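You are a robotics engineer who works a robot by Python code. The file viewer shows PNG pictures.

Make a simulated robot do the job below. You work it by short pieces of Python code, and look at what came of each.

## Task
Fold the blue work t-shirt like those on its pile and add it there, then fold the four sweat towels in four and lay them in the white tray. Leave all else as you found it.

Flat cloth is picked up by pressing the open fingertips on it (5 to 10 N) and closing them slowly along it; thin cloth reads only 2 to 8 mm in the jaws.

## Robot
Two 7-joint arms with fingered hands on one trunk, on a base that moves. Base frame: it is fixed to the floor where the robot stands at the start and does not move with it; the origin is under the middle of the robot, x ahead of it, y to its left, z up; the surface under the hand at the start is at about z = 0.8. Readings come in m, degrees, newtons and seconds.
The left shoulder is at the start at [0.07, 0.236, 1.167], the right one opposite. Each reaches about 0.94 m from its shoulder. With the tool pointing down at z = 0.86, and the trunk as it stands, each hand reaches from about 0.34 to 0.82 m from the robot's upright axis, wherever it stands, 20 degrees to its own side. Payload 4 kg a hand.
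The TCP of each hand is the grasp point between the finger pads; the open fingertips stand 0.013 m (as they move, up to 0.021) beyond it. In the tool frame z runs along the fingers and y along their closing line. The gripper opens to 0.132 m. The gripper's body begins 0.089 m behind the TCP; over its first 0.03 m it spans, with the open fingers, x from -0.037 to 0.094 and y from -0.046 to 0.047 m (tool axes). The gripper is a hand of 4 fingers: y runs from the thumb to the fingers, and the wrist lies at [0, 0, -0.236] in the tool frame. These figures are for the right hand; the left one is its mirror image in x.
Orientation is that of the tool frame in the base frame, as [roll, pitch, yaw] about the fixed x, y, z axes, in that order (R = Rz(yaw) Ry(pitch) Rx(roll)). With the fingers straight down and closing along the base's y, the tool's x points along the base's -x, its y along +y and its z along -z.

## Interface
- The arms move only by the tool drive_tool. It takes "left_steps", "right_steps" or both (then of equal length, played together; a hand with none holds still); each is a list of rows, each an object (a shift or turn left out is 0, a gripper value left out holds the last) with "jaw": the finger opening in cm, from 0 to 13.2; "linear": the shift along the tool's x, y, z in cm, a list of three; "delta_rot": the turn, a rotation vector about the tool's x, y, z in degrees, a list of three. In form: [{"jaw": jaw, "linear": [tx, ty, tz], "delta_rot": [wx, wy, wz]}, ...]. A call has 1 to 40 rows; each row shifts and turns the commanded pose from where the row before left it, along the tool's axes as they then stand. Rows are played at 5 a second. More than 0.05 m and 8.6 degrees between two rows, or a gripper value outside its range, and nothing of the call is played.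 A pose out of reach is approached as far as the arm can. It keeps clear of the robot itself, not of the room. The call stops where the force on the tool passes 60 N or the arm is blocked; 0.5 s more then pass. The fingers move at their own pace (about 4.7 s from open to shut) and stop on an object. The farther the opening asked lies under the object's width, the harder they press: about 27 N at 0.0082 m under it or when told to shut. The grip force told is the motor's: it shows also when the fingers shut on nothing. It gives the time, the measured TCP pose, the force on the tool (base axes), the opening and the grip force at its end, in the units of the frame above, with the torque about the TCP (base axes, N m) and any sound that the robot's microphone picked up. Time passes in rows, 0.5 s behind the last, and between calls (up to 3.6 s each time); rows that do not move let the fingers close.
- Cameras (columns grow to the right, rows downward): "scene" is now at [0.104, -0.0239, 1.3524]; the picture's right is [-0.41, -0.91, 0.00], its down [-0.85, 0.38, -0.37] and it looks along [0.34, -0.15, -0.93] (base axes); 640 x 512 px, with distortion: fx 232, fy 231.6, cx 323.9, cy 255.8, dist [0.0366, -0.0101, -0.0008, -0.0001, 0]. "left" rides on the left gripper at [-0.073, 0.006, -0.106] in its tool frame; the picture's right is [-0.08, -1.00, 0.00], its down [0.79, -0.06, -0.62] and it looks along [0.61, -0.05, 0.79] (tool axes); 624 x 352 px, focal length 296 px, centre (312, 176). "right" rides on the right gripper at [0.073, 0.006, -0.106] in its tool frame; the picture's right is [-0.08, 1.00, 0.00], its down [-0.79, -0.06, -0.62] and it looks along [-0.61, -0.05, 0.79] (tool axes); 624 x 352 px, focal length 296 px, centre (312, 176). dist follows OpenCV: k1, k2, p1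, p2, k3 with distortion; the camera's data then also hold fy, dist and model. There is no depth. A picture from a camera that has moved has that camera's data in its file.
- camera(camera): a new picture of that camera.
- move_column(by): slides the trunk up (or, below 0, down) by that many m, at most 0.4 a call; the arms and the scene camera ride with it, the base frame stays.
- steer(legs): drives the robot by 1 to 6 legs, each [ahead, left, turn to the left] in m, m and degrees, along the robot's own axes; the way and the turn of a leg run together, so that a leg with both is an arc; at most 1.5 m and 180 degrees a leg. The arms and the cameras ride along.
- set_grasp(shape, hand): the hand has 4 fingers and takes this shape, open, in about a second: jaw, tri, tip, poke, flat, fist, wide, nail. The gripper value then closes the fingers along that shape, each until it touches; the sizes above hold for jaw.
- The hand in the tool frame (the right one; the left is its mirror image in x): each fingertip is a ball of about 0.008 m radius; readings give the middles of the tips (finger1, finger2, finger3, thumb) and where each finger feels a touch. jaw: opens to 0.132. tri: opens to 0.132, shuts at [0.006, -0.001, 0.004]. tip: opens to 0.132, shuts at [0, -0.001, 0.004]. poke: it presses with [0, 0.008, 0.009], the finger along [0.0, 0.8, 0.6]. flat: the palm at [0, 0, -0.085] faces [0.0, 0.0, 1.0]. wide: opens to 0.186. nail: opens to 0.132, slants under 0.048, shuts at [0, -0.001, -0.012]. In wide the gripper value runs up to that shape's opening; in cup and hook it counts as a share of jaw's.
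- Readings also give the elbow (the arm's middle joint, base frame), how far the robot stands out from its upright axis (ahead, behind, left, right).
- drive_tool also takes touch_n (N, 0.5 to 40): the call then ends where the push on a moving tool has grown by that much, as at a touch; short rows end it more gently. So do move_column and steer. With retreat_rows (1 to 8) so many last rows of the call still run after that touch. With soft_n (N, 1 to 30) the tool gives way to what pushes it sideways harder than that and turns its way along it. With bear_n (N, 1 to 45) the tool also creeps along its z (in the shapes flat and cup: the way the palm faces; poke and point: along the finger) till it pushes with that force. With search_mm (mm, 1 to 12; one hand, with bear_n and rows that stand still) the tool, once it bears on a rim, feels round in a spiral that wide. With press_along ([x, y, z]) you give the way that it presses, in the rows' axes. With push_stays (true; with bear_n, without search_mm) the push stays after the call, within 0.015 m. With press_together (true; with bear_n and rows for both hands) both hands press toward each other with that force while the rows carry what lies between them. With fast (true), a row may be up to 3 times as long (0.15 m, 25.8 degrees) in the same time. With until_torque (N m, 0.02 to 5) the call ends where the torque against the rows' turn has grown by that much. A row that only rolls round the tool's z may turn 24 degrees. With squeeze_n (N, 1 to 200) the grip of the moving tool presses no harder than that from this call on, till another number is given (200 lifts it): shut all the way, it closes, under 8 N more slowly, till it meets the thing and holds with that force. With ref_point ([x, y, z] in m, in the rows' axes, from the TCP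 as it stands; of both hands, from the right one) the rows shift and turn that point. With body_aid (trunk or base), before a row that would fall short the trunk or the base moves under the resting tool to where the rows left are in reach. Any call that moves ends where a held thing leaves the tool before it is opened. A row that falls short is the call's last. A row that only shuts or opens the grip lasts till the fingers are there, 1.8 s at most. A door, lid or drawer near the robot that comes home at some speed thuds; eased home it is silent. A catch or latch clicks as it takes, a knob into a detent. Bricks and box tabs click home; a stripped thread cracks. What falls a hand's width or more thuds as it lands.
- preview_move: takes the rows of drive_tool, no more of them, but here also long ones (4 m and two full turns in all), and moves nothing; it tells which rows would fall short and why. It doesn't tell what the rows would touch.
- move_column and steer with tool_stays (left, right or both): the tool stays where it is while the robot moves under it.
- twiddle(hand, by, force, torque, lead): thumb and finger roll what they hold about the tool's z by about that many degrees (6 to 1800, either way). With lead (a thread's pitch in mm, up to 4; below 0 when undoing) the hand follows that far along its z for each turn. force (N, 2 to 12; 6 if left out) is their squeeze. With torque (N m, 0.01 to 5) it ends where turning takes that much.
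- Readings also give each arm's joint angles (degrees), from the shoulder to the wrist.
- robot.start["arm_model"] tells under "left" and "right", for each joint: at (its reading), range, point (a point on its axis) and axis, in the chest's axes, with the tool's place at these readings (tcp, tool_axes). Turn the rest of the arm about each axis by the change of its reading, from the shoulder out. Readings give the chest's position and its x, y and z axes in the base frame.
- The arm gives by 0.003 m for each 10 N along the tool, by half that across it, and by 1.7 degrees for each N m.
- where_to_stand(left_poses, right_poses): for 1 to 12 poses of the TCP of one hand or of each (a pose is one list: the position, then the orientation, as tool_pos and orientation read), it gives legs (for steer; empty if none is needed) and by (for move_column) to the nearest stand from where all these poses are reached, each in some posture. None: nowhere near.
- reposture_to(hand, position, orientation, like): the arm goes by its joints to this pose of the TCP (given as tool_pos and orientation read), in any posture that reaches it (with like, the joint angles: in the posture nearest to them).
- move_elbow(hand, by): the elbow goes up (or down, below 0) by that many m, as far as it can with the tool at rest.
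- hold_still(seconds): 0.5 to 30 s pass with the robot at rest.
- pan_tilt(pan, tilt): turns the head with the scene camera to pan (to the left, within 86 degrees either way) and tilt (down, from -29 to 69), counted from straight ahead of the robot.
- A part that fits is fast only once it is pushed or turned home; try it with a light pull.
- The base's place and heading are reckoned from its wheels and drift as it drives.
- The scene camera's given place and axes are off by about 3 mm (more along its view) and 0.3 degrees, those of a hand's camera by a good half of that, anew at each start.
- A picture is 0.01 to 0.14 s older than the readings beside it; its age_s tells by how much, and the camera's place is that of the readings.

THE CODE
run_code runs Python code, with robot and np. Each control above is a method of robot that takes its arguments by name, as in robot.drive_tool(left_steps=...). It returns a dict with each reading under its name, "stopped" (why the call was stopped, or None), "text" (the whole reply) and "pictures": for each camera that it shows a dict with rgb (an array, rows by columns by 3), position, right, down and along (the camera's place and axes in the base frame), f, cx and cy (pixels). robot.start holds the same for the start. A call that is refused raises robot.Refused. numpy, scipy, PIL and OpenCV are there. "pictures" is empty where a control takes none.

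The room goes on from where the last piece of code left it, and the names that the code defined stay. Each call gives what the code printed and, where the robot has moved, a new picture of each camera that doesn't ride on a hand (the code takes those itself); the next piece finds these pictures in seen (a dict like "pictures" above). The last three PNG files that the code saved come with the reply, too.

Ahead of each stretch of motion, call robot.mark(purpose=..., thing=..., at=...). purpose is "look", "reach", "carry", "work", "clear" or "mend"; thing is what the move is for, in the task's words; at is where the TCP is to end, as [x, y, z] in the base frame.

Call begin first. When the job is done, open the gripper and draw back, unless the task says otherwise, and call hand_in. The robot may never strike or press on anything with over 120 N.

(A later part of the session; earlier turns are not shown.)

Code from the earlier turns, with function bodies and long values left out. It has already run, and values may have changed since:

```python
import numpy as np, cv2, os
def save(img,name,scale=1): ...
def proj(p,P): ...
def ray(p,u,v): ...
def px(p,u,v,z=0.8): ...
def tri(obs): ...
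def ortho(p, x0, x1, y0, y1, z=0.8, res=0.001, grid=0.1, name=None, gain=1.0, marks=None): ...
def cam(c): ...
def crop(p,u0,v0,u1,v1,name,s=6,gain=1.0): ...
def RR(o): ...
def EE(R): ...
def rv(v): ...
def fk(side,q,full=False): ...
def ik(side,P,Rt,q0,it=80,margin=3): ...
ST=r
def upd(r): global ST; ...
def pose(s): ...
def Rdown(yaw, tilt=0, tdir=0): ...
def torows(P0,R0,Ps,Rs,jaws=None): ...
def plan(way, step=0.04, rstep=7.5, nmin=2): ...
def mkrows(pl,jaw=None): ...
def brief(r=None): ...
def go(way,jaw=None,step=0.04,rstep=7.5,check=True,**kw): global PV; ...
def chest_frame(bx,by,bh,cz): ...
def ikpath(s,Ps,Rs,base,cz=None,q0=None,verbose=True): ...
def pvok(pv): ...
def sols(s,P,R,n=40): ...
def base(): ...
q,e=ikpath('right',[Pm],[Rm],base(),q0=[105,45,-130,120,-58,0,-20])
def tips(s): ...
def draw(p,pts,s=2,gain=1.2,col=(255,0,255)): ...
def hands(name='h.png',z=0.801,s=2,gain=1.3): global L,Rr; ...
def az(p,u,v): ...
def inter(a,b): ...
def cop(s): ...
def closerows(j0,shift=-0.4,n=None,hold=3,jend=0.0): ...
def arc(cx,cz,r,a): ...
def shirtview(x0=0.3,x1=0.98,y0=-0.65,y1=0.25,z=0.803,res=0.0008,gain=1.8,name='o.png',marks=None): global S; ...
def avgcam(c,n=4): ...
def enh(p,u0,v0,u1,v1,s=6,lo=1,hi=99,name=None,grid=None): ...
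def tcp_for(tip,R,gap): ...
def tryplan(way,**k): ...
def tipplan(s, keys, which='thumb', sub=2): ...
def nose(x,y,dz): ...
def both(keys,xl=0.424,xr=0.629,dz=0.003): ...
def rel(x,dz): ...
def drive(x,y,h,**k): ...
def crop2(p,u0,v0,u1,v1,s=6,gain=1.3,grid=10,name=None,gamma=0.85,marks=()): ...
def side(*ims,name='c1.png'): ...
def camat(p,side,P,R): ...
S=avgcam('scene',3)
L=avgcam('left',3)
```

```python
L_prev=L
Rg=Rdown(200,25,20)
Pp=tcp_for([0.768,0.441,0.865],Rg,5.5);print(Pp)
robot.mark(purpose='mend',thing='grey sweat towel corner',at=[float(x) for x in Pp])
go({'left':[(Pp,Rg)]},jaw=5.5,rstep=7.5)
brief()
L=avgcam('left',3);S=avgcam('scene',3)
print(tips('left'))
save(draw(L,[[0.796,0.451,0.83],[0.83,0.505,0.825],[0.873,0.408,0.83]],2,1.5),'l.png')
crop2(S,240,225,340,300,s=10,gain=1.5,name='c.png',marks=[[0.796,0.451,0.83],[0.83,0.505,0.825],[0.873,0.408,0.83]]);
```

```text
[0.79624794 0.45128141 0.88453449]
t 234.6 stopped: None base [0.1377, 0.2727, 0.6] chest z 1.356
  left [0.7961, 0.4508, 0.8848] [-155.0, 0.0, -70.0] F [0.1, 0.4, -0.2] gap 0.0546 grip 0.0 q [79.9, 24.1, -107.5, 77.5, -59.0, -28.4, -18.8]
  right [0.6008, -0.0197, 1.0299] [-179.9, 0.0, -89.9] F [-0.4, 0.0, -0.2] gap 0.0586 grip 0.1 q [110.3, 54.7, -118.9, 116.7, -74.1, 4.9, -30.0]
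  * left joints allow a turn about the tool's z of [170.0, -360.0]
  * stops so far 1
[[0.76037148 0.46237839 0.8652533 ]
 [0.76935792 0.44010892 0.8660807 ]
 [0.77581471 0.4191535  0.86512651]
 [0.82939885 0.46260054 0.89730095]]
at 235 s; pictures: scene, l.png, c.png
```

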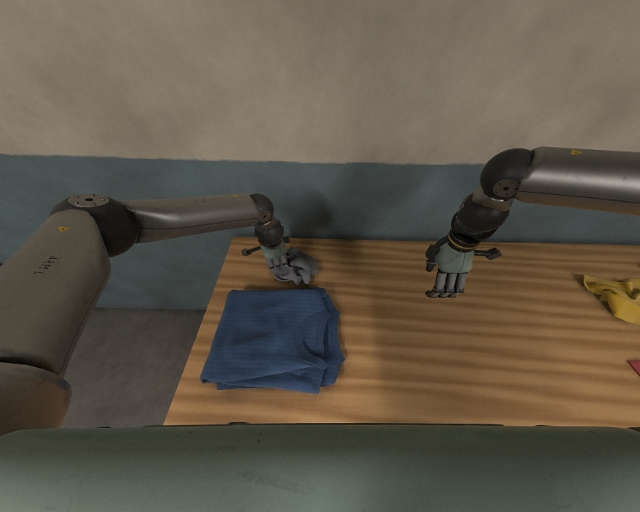

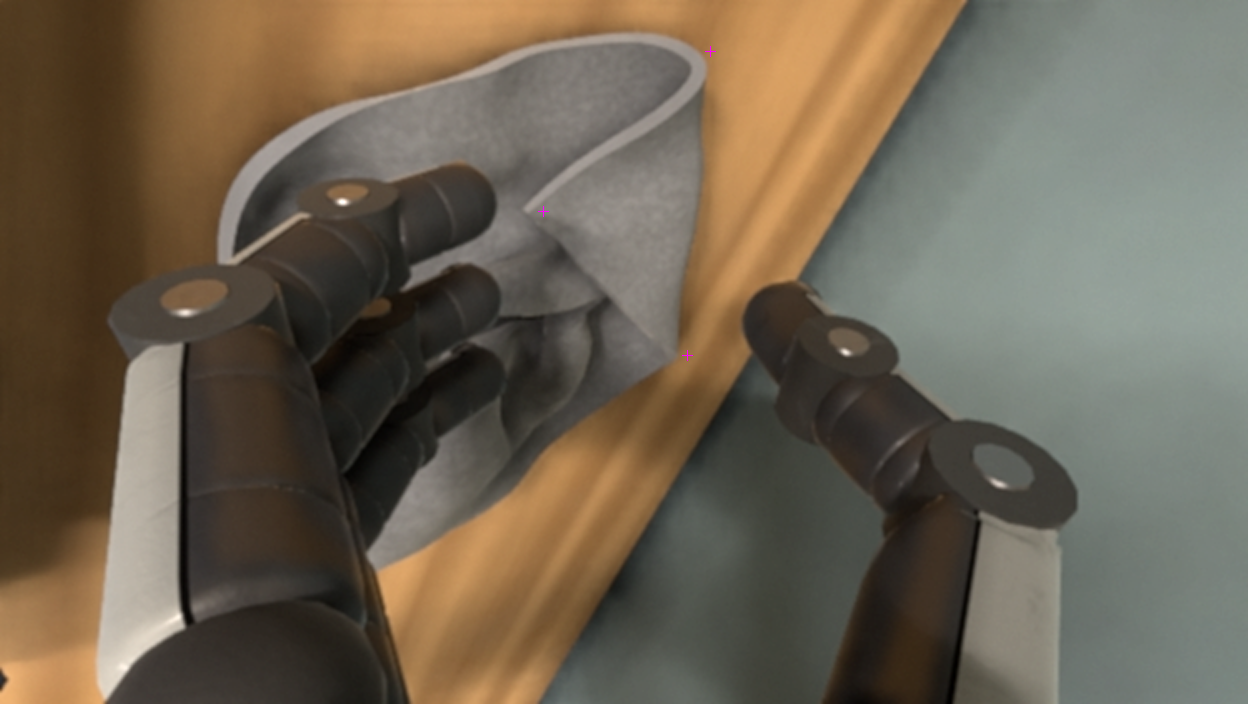

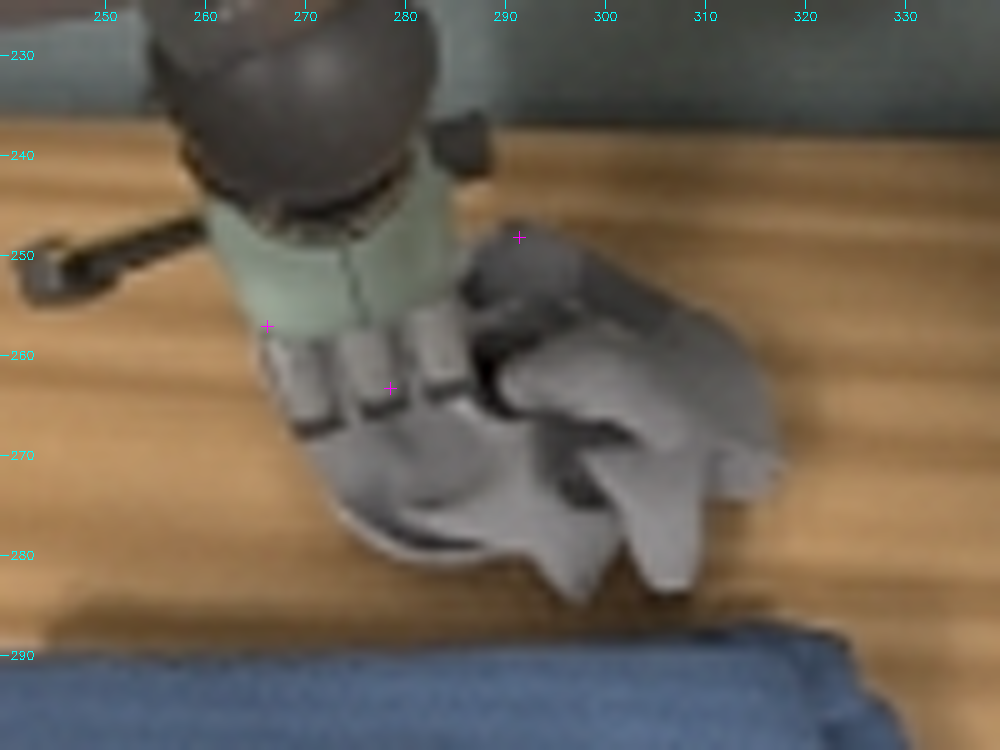

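```python
print(tri([(L_prev,427,102),(L,339,178)]))
print(tri([(L,261.5,104.5),(S,277+1.4,262.3+1.3)]))
print(tri([(L,261.5,104.5),(S,277,262.3)]))
for z in (0.81,0.82,0.83,0.84): print(z,px(L,261.5,104.5,z),px(L,351,33,z),px(L,339,178,z),px(L,122,88,z))
ortho(L,0.68,0.92,0.3,0.56,z=0.82,res=0.0003,grid=0.02,name='o.png',gain=1.6);
```

```text
(array([0.87476389, 0.40329097, 0.82467933]), [array([-0.3, -0.3]), array([0.1, 0.4])])
(array([0.79008993, 0.45081377, 0.83400633]), [array([2.1, 2. ]), array([-0.2,  0.4])])
(array([0.78606244, 0.4543    , 0.8459202 ]), [array([4.3, 4. ]), array([-0.3,  0.7])])
0.81 [0.79931574 0.44316119 0.81      ] [0.84010276 0.5005822  0.81      ] [0.88890604 0.39418264 0.81      ] [0.72640061 0.4352496  0.81      ]
0.82 [0.79484582 0.44668379 0.82      ] [0.83319926 0.50067873 0.82      ] [0.87909064 0.40062759 0.82      ] [0.72628124 0.43924425 0.82      ]
0.83 [0.79037591 0.45020639 0.83      ] [0.82629575 0.50077525 0.83      ] [0.86927525 0.40707254 0.83      ] [0.72616187 0.44323891 0.83      ]
0.84 [0.785906 0.453729 0.84    ] [0.81939224 0.50087178 0.84      ] [0.85945985 0.41351749 0.84      ] [0.7260425  0.44723356 0.84      ]
at 235 s; pictures: o.png
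```

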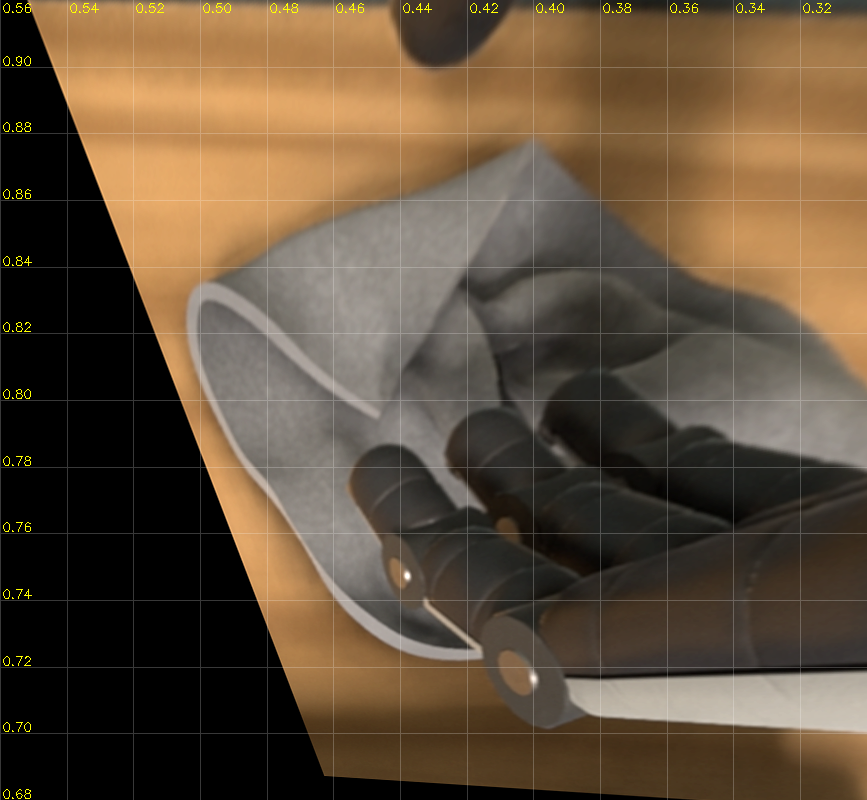

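```python
rows=tipplan('left',[([0.773,0.452,0.842],6.8,Rdown(196,15,16)),([0.777,0.454,0.819],6.8,Rdown(195,10,15))],'fingers',sub=3)
robot.mark(purpose='mend',thing='grey sweat towel corner',at=[0.843,0.469,0.83])
pv=robot.preview_move(left_steps=rows);print(pvok(pv))
upd(robot.drive_tool(left_steps=rows));print(tips('left'),ST['left_force'])
La=cam('left')
rows=tipplan('left',[([0.800,0.459,0.818],4.6,Rdown(195,12,15)),([0.823,0.464,0.819],2.6,Rdown(195,22,15))],'fingers',sub=4)
pv=robot.preview_move(left_steps=rows);print(pvok(pv))
upd(robot.drive_tool(left_steps=rows));print(tips('left'),ST['left_force'])
L=cam('left')
save(np.vstack([draw(La,[],2,1.6),draw(L,[],2,1.6)]),'l.png')
```

```text
True
[[0.77152379 0.4769064  0.81948434]
 [0.77821716 0.45364665 0.81921457]
 [0.78351658 0.43208294 0.8195019 ]
 [0.85760183 0.47623194 0.83671877]] [0.0, 0.1, 0.4]
True
[[0.81852529 0.48716637 0.81813145]
 [0.82370149 0.46433031 0.81864236]
 [0.83039137 0.44251949 0.81887456]
 [0.8624688  0.47543634 0.83657227]] [-0.1, 0.1, 0.0]
at 239 s; pictures: scene, l.png
```

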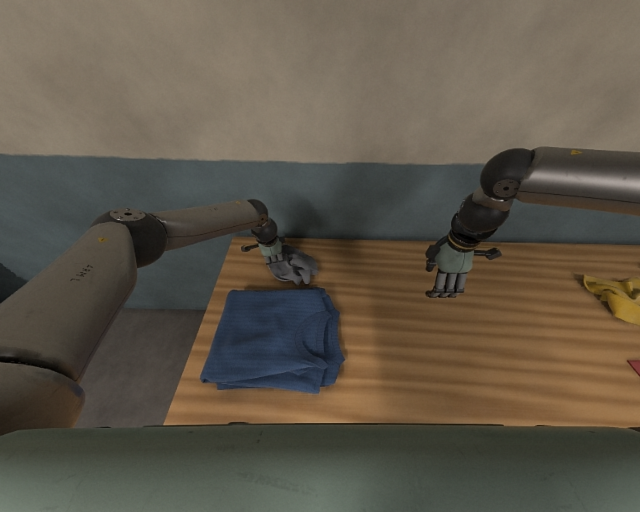

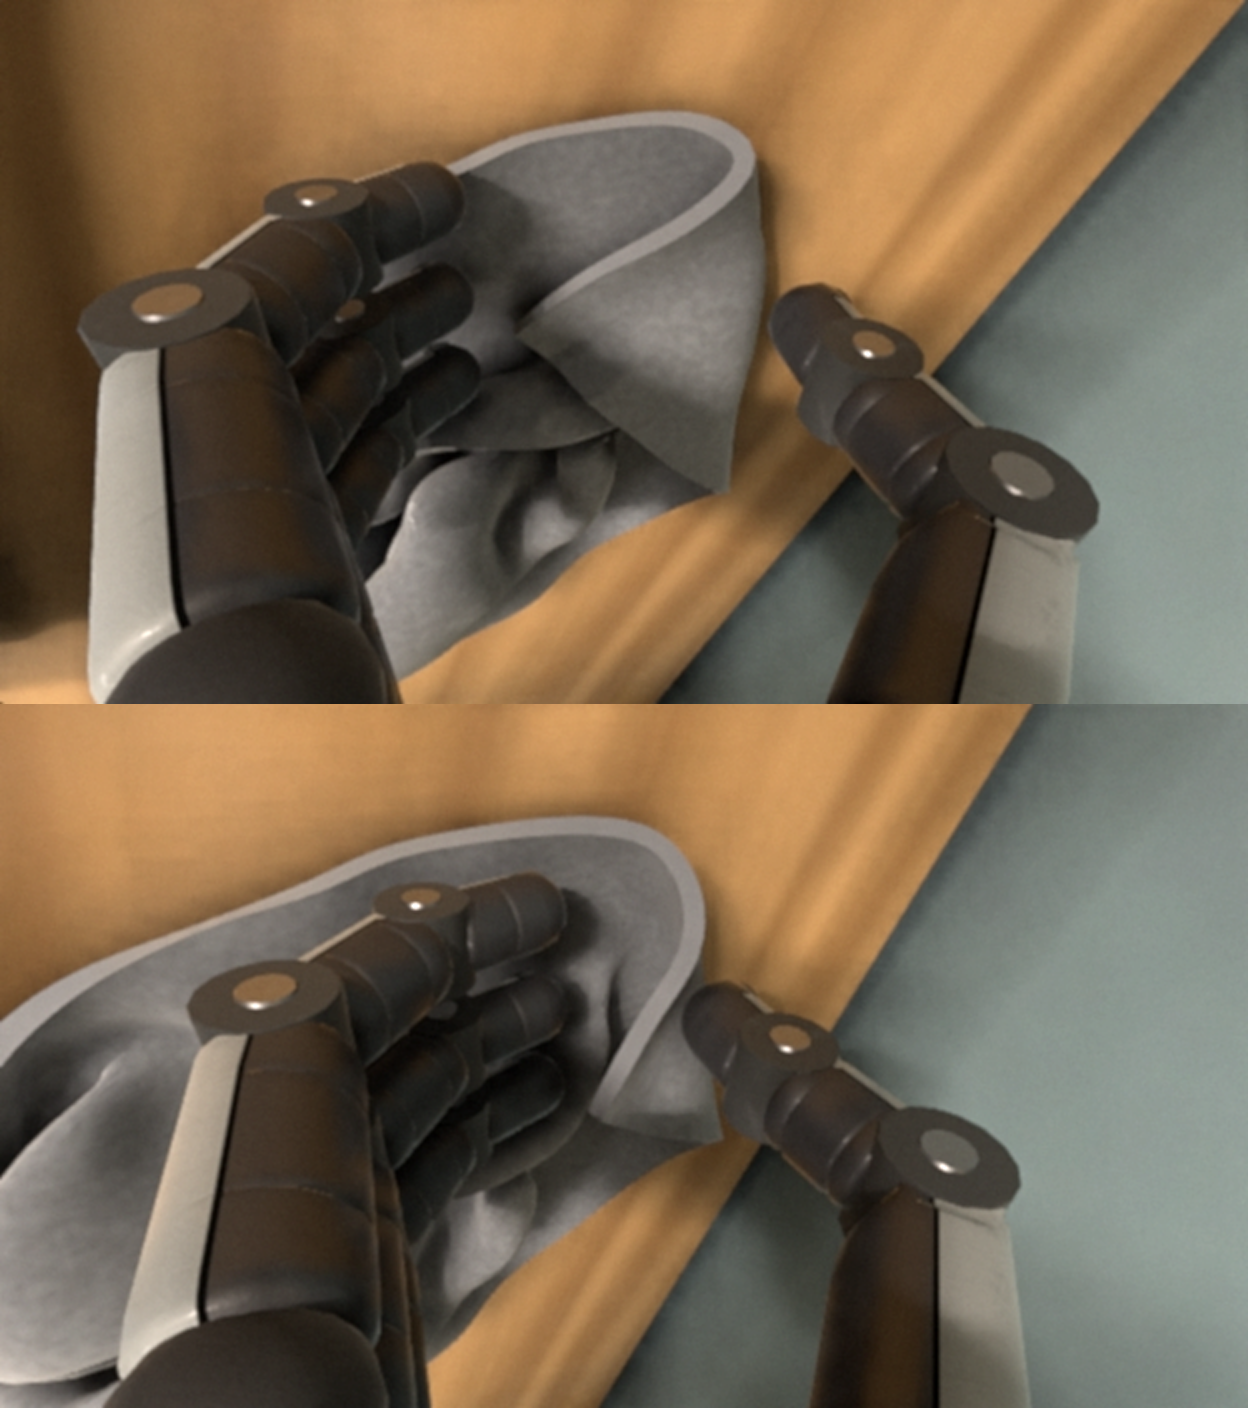

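```python
for z in (0.83,0.84,0.85,0.86,0.87): print(z,px(L,296,203,z),px(L,322,155,z))
L=avgcam('left',3)
crop2(L,230,90,420,260,s=6,gain=2.2,name='l.png',marks=tips('left'));
```

```text
0.83 [0.84153503 0.44363684 0.83      ] [0.84525701 0.47152563 0.83      ]
0.84 [0.83500332 0.45251035 0.84      ] [0.8383384 0.4775001 0.84     ]
0.85 [0.82847161 0.46138386 0.85      ] [0.83141979 0.48347457 0.85      ]
0.86 [0.8219399  0.47025737 0.86      ] [0.82450118 0.48944903 0.86      ]
0.87 [0.8154082  0.47913088 0.87      ] [0.81758258 0.4954235  0.87      ]
at 240 s; pictures: l.png
```

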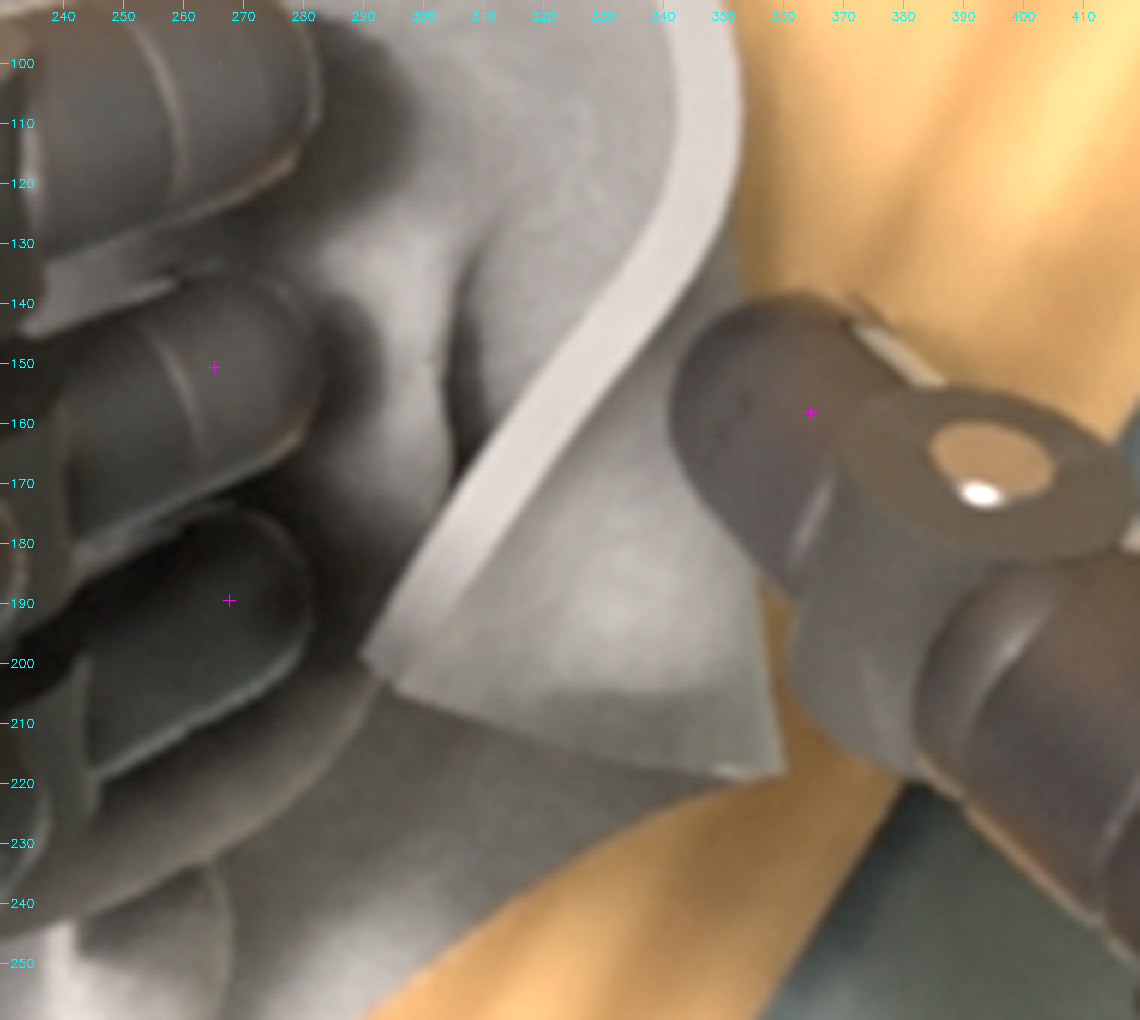

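```python
rows=tipplan('left',[([0.833,0.462,0.823],1.3,Rdown(195,25,15)),([0.841,0.462,0.825],0.0,Rdown(195,27,15))],'fingers',sub=3)+[{'jaw':0.0}]*3
upd(robot.drive_tool(left_steps=rows,squeeze_n=12));print(tips('left'),ST['left_force'],ST['left_finger_gap'],ST['left_gripper_force'])
L=cam('left')
save(draw(L,[],2,1.8),'l.png');print({k:v for k,v in ST.items() if 'touch' in k or 'feel' in k})
```

```text
[[0.83523876 0.48459116 0.82799943]
 [0.8372165  0.46100697 0.82365609]
 [0.84813842 0.44042504 0.82788762]
 [0.85083575 0.46525678 0.83506597]] [0.0, 0.2, 0.0] 0.0048 11.9
{}
at 242 s; pictures: scene, l.png
```

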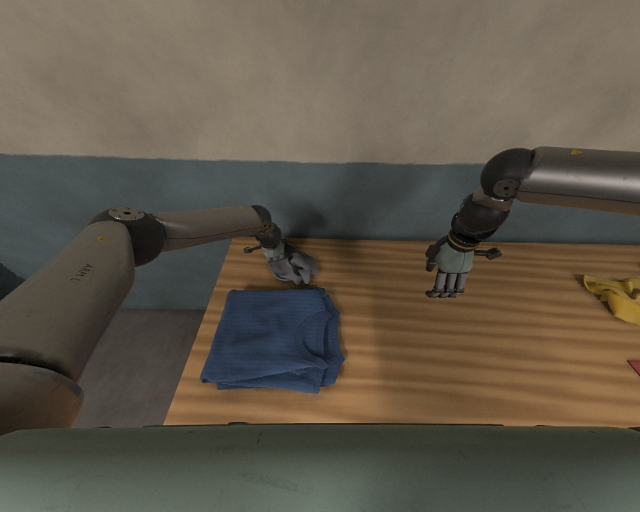

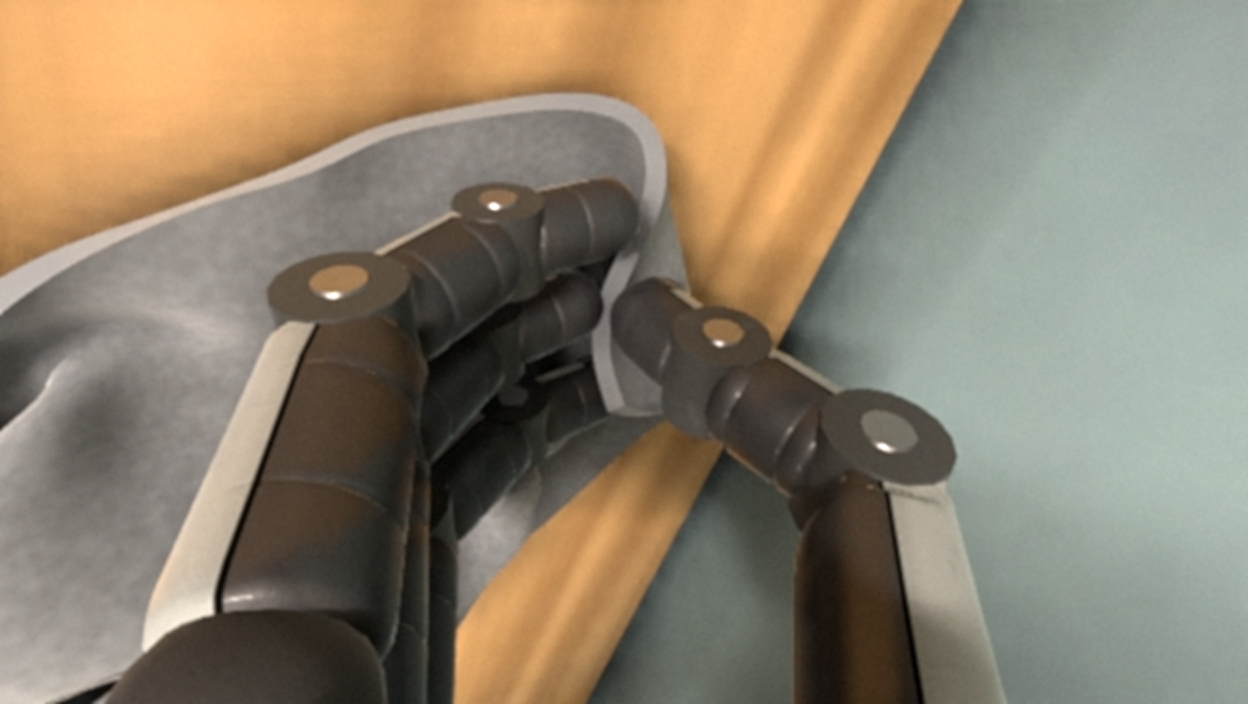

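```python
way={'left':[([0.83,0.45,0.93],Rdown(195,27,15)),([0.80,0.41,1.08],Rdown(188,33,5)),([0.78,0.36,1.22],Rdown(180,42,-5))]}
robot.mark(purpose='carry',thing='grey sweat towel',at=[0.78,0.36,1.22])
go(way,step=0.03)
brief()
S=avgcam('scene',2);L=cam('left');Rr=cam('right')
crop2(S,200,130,400,310,s=5,gain=1.5,name='c.png',grid=20);
save(draw(L,[],2,1.5),'l.png')
```

```text
t 245.3 stopped: None base [0.1377, 0.2727, 0.6] chest z 1.3559
  left [0.7805, 0.3591, 1.2208] [-138.4, -3.2, -91.3] F [0.0, 0.2, -0.4] gap 0.0 grip 11.9 q [115.2, 28.6, -101.4, 108.6, -72.3, -19.2, -11.3]
  right [0.6009, -0.0198, 1.0299] [-180.0, 0.0, -89.9] F [0.1, -0.1, -0.1] gap 0.0586 grip 0.1 q [110.3, 54.7, -118.9, 116.6, -74.0, 4.9, -30.0]
  * left joints allow a turn about the tool's z of [170.0, -180.0]
  * stops so far 1
at 246 s; pictures: scene, c.png, l.png
```

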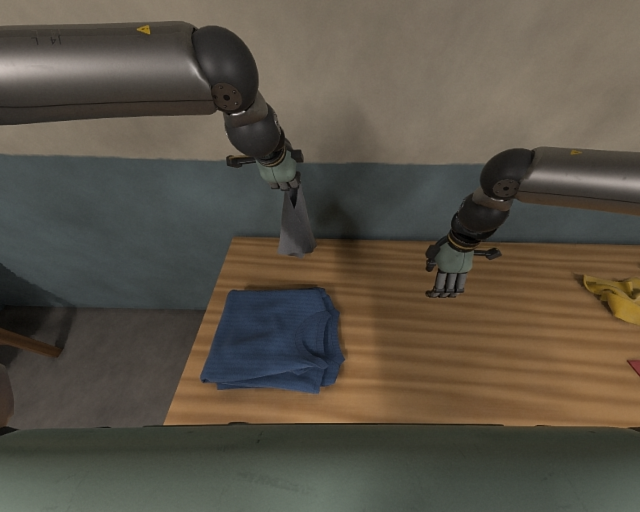

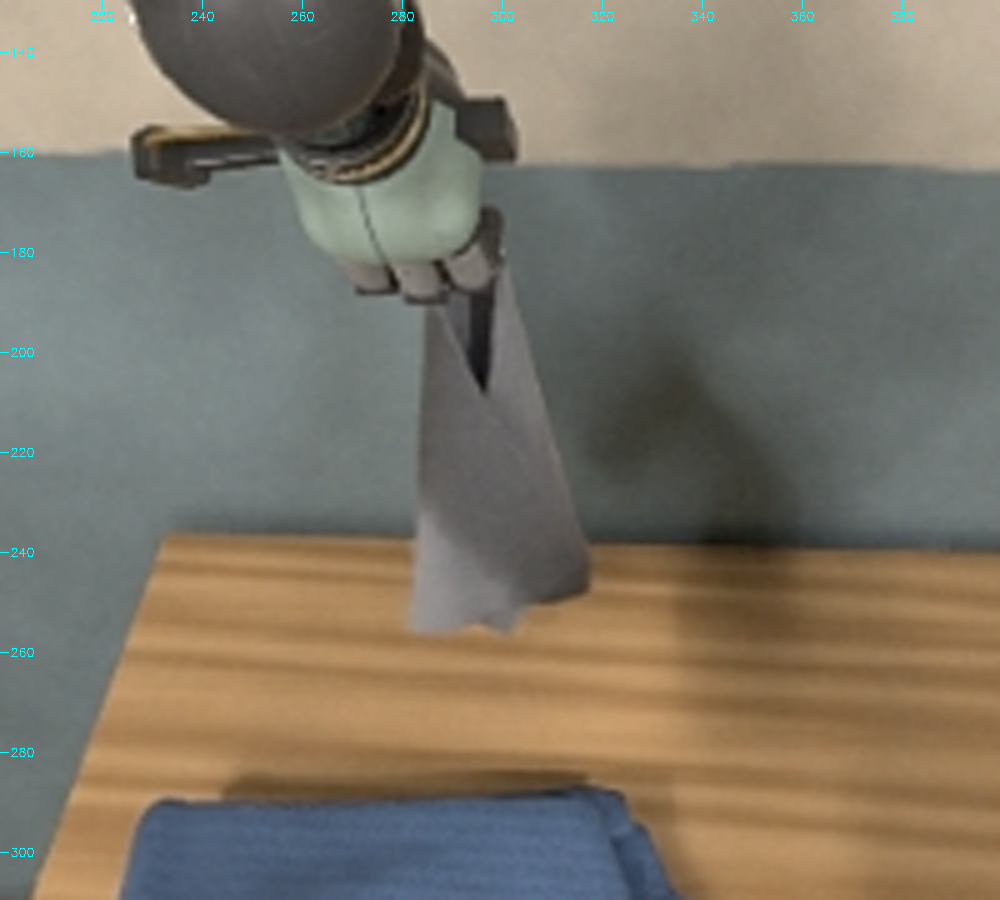

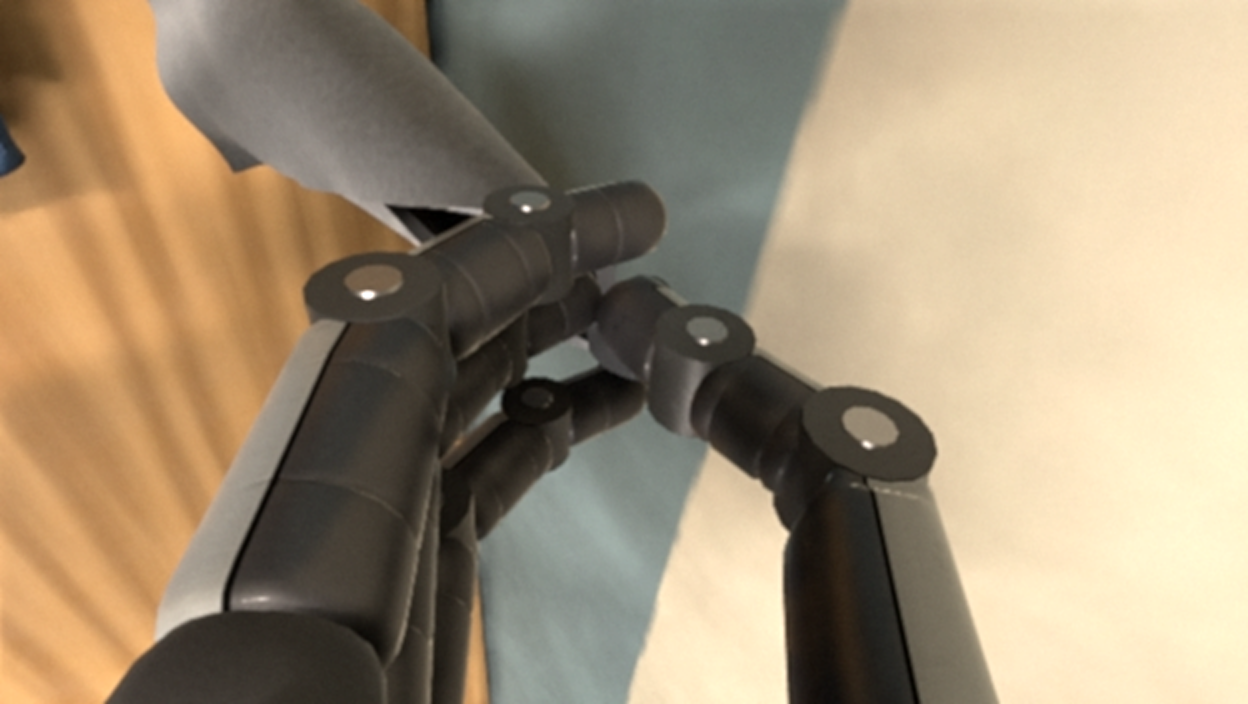

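```python
Rr=avgcam('right',2);L=avgcam('left',4);S=avgcam('scene',6)
save(draw(Rr,[],2,1.4),'r.png')
crop2(L,250,90,370,210,s=7,gain=2.6,name='l.png')
crop2(S,270,170,330,265,s=10,gain=1.7,name='c.png',gamma=1.3);print(ST['left_fingertips'])
```

```text
[[-0.0226, 0.0015, 0.0039], [0.0002, 0.0132, 0.0071], [0.0228, 0.0002, 0.0026], [-0.0007, -0.0027, 0.001]]
at 250 s; pictures: r.png, l.png, c.png
```

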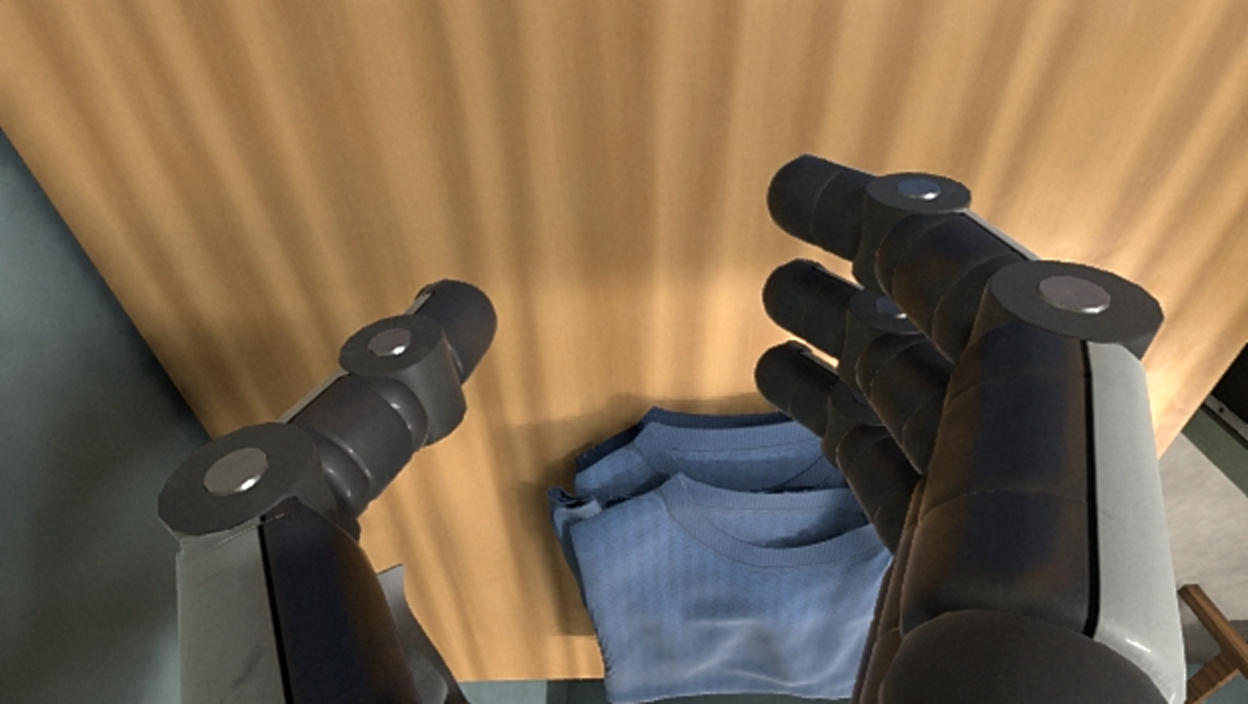

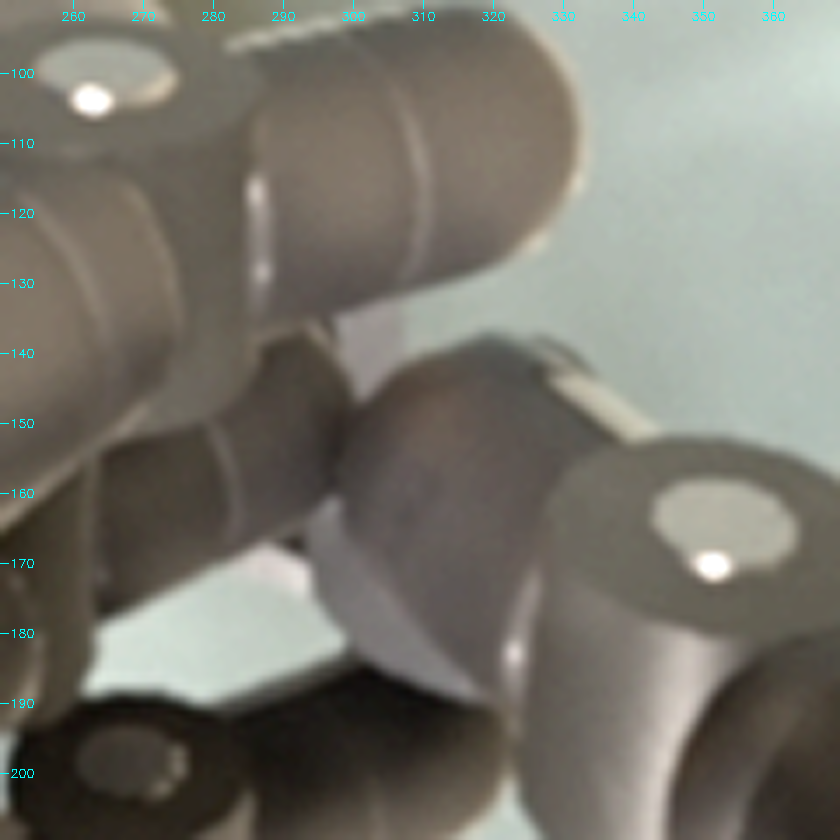

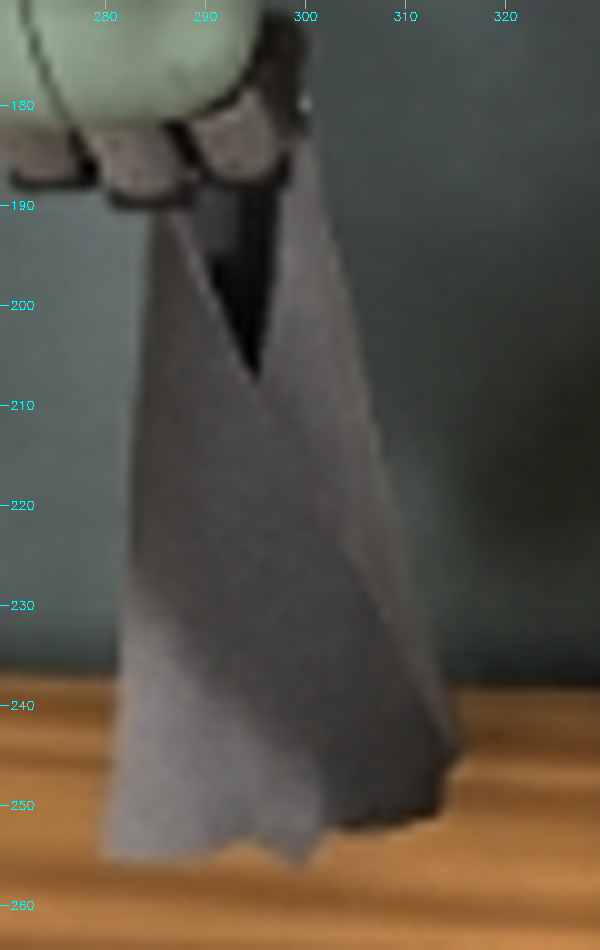

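```python
robot.mark(purpose='carry',thing='grey sweat towel',at=[0.74,-0.21,1.22])
drive(0.10,-0.30,0.0)
brief()
S=avgcam('scene',4);L=cam('left');Rr=cam('right')
crop2(S,270,170,330,265,s=10,gain=1.7,name='c.png',gamma=1.2);print(ST['left_fingertips'])
save(draw(L,[],2,1.5),'l.png')
```

```text
t 253.2 stopped: None base [0.106, -0.323, -0.1] chest z 1.3557
  left [0.7472, -0.2379, 1.2202] [-138.4, -3.3, -91.8] F [-0.2, 0.3, -0.3] gap 0.0 grip 11.8 q [115.1, 28.6, -101.5, 108.6, -72.3, -19.2, -11.3]
  right [0.5637, -0.6153, 1.0301] [-179.9, 0.0, -90.4] F [0.0, 0.3, -0.1] gap 0.0586 grip 0.2 q [110.3, 54.7, -118.9, 116.6, -74.0, 4.9, -30.0]
  * stops so far 1
[[-0.0226, 0.0015, 0.0039], [0.0002, 0.0132, 0.0071], [0.0228, 0.0002, 0.0026], [-0.0007, -0.0027, 0.001]]
at 254 s; pictures: scene, c.png, l.png
```

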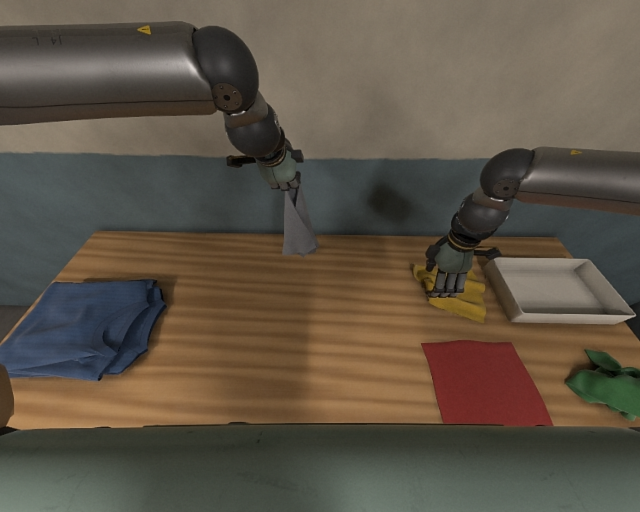

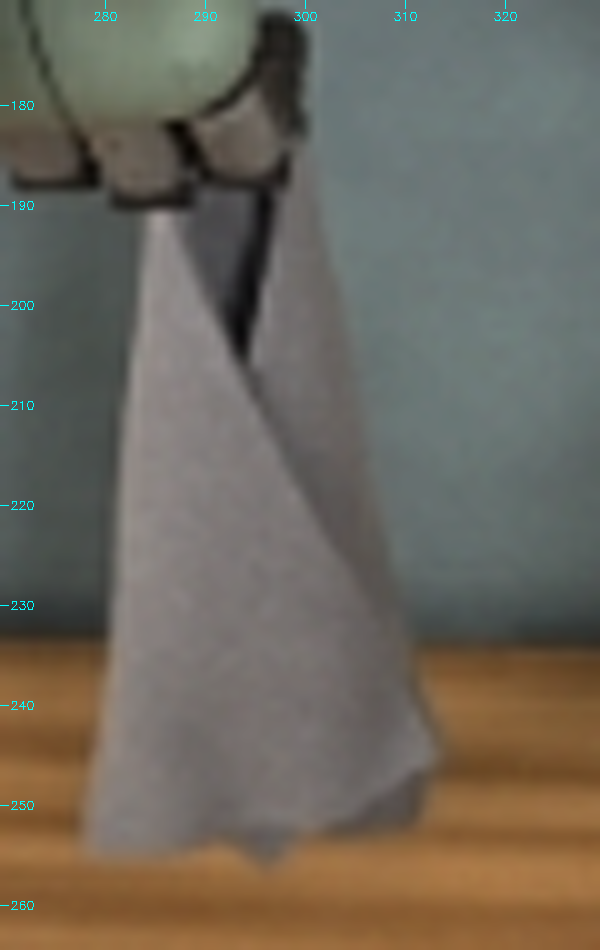

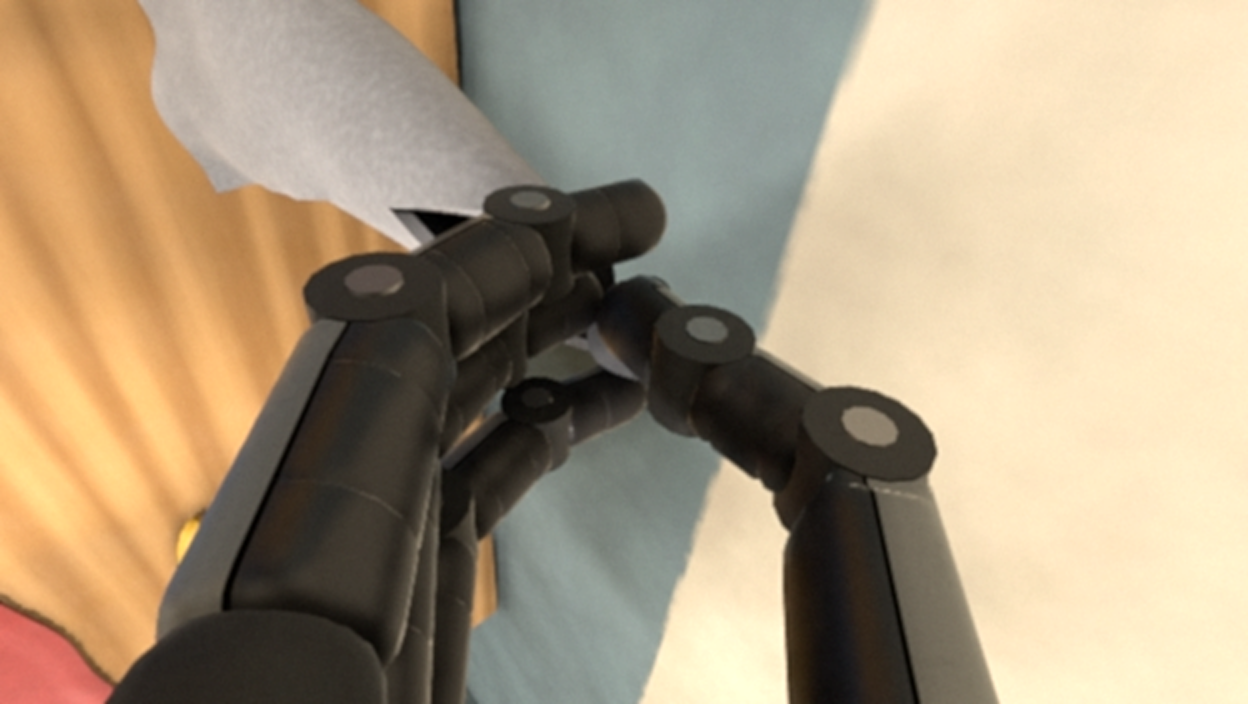

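```python
P,R=pose('left')
d=ray(S,313+1,245+1);o=S['position']
for t in np.arange(0.7,0.95,0.02):
    X=o+t*d;print(np.round(X,3),round(np.linalg.norm(X-P),3))
print(tri([(S,313.5,245.5),(L,109,95)]))
b=base()
for Rw,Pw in [(Rdown(180,65,90),[0.58,-0.45,1.03]),(Rdown(180,65,90),[0.58,-0.33,0.98]),(Rdown(200,65,110),[0.58,-0.33,0.98]),(Rdown(160,65,70),[0.58,-0.33,0.98])]:
    ikpath('right',[Pw],[Rw],b)
for j in robot.start['arm_model']['left']['joints'] if 'joints' in robot.start['arm_model']['left'] else []: print(j['range'])
for Rw,Pw in [(Rdown(180,25,0),[0.6,-0.25,1.24]),(Rdown(270,10,0),[0.6,-0.22,1.2]),(Rdown(340,10,0),[0.6,-0.2,1.15])]:
    q,_=ikpath('left',[Pw],[Rw],b,q0=None if Pw[2]==1.24 else q)
ikpath('left',[[0.62,-0.2,1.0],[0.62,-0.2,0.9],[0.5,-0.2,0.83]],[Rdown(340,10,0),Rdown(345,20,0),Rdown(350,50,0)],b,q0=q)
```

```text
[ 0.684 -0.294  1.027] 0.211
[ 0.697 -0.293  1.012] 0.221
[ 0.71  -0.292  0.997] 0.233
[ 0.722 -0.292  0.982] 0.246
[ 0.735 -0.291  0.967] 0.259
[ 0.748 -0.29   0.951] 0.274
[ 0.761 -0.289  0.936] 0.289
[ 0.774 -0.288  0.921] 0.305
[ 0.787 -0.287  0.906] 0.321
[ 0.8   -0.287  0.891] 0.337
[ 0.813 -0.286  0.875] 0.354
[ 0.826 -0.285  0.86 ] 0.372
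[ 0.839 -0.284  0.845] 0.389
(array([ 0.70764803, -0.29214688,  1.00315324]), [array([ 0.3, -0.3]), array([-1.6, -1.2])])
right [ 0.58 -0.45  1.03] [  81.   65. -112.  106.  -16.   37.  -39.] 0.0
right [ 0.58 -0.33  0.98] [  72.   49. -109.  103.  -10.   24.  -36.] 0.0
right [ 0.58 -0.33  0.98] [  75.   38. -108.   87.  -25.   46.  -49.] 0.0
right [ 0.58 -0.33  0.98] [  68.   53. -112.  115.    4.   -1.  -31.] 0.0
left [ 0.6  -0.25  1.24] [128.  25. -99. 123. -81.   8.   7.] 0.0
left [ 0.6  -0.22  1.2 ] [ 123.   29. -102.  114.  -81.   18.   85.] 0.0
left [ 0.6  -0.2   1.15] [ 115.   32. -102.  117.  -81.   10.  154.] 0.0001
left [ 0.62 -0.2   1.  ] [ 100.   30. -111.  110.  -70.   -7.  149.] 0.0001
left [ 0.62 -0.2   0.9 ] [  88.   28. -118.  109.  -58.  -30.  152.] 0.0001
left [ 0.5  -0.2   0.83] [  67.   19. -137.  117.  -45.  -92.  169.] 0.0
at 254 s; pictures: none, as the robot has not moved
```

```python
robot.mark(purpose='reach',thing='grey sweat towel second corner',at=[0.585,-0.43,1.02])
go({'left':[([0.62,-0.25,1.24],Rdown(172,32,-8))],'right':[([0.585,-0.43,1.02],Rdown(180,62,90))]},jaw={'right':4.5},rstep=5.5)
brief()
S=cam('scene');Rr=cam('right');L=cam('left')
crop2(S,250,170,400,330,s=6,gain=1.6,name='c.png',gamma=1.1,grid=20);print(ST['left_fingertips'])
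save(draw(Rr,[],2,1.4),'r.png')
```

```text
t 257.5 stopped: None base [0.106, -0.3232, -0.1] chest z 1.356
  left [0.6197, -0.2511, 1.24] [-147.9, -0.1, -98.0] F [-0.1, 0.1, -0.1] gap 0.0 grip 12.2 q [134.5, 26.9, -108.3, 126.1, -69.1, 1.1, 1.1]
  right [0.5846, -0.4297, 1.0202] [-179.9, 61.9, -89.7] F [0.6, 0.4, 0.9] gap 0.0456 grip 0.0 q [80.1, 61.4, -109.1, 105.5, -19.5, 33.1, -38.7]
  * left joints allow a turn about the tool's z of [180.0, -170.0]
  * right joints allow a turn about the tool's z of [220.0, -140.0]
  * stops so far 1
[[-0.0226, 0.0015, 0.0039], [0.0002, 0.0132, 0.0071], [0.0228, 0.0002, 0.0026], [-0.0007, -0.0027, 0.001]]
at 258 s; pictures: scene, c.png, r.png
```

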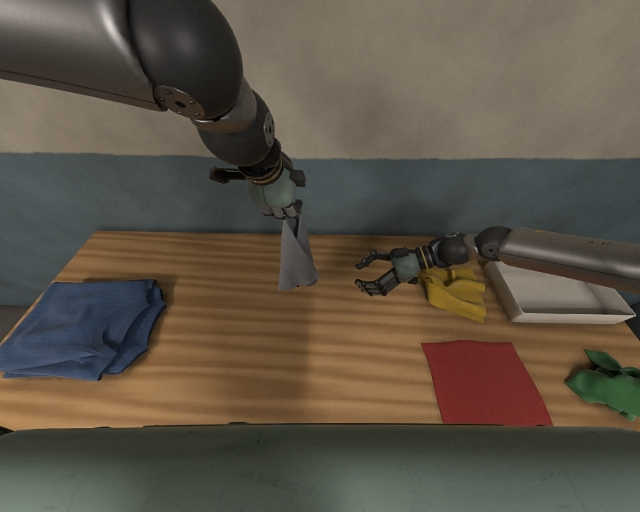

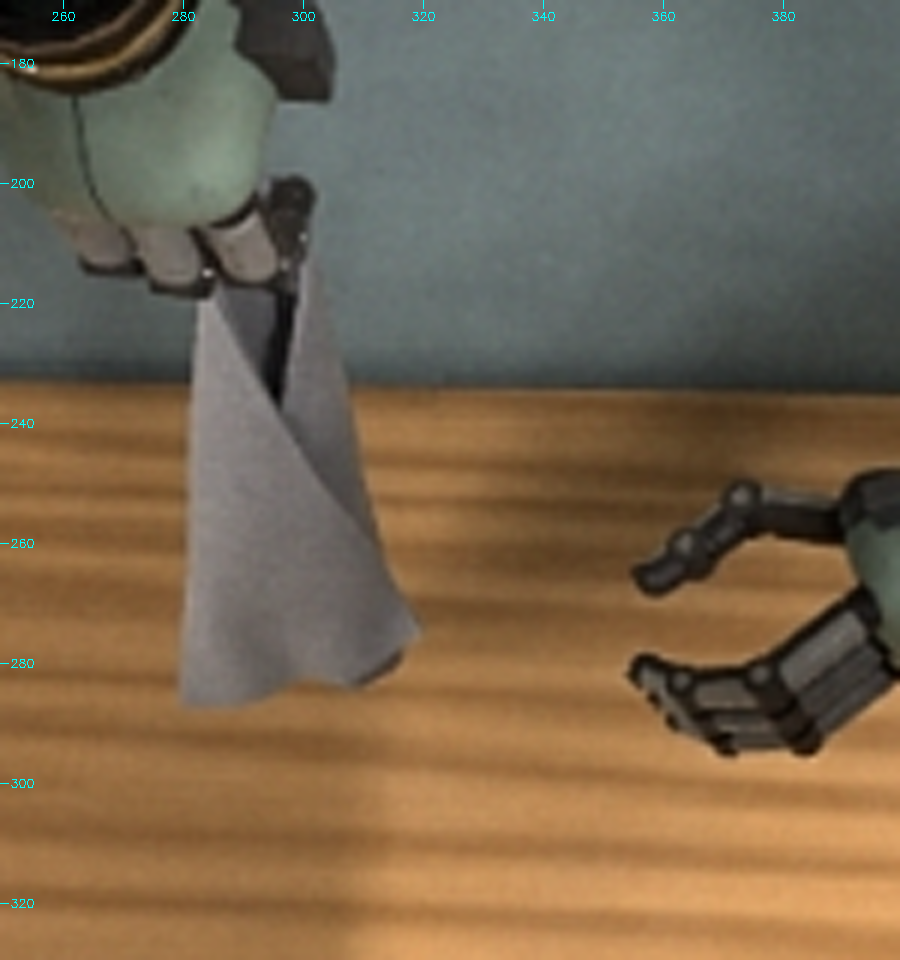

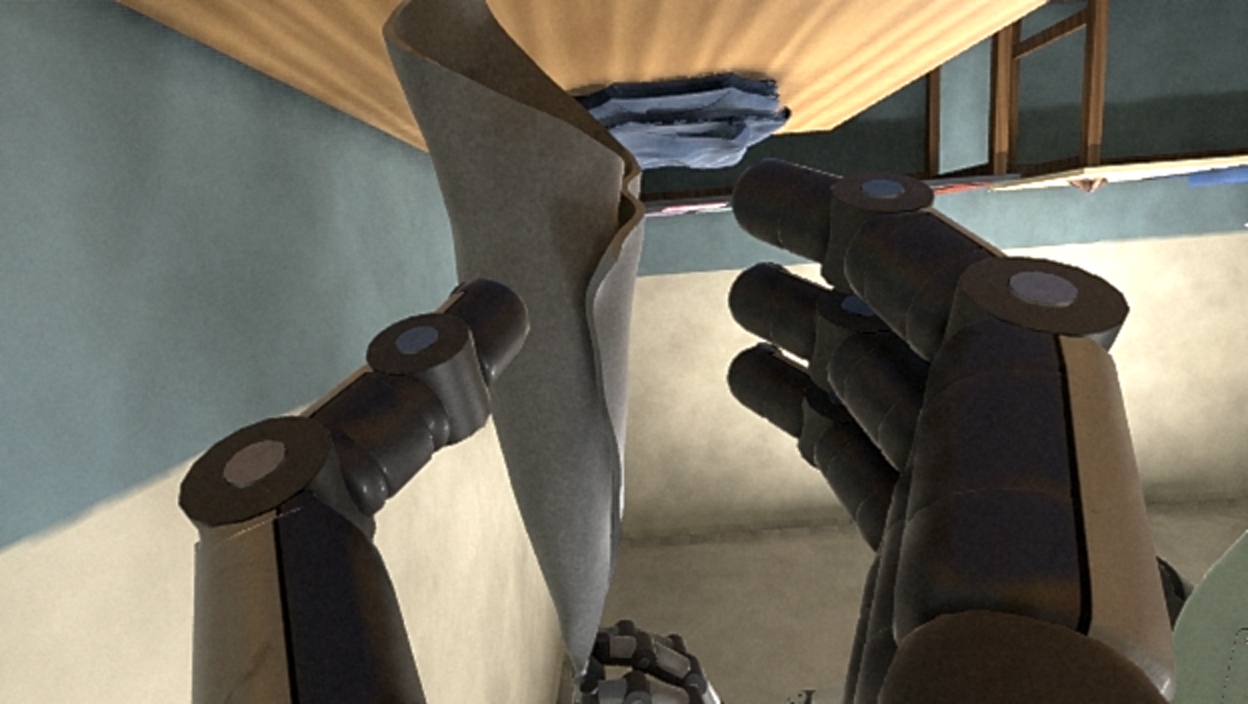

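```python
ims=[];PP=[]
for i in range(4):
    Rr=cam('right');S=cam('scene');PP.append((S,Rr))
    a=crop2(Rr,240,50,350,230,s=4,gain=2.0,grid=20)[::-1,::-1];ims.append(a)
save(np.hstack(ims),'r.png')
crop2(Rr,250,60,350,200,s=7,gain=2.2,grid=10,name='r2.png')
crop2(S,270,235,340,295,s=12,gain=1.6,name='c.png',gamma=1.1,grid=10);
```

```text
at 262 s; pictures: r.png, r2.png, c.png
```

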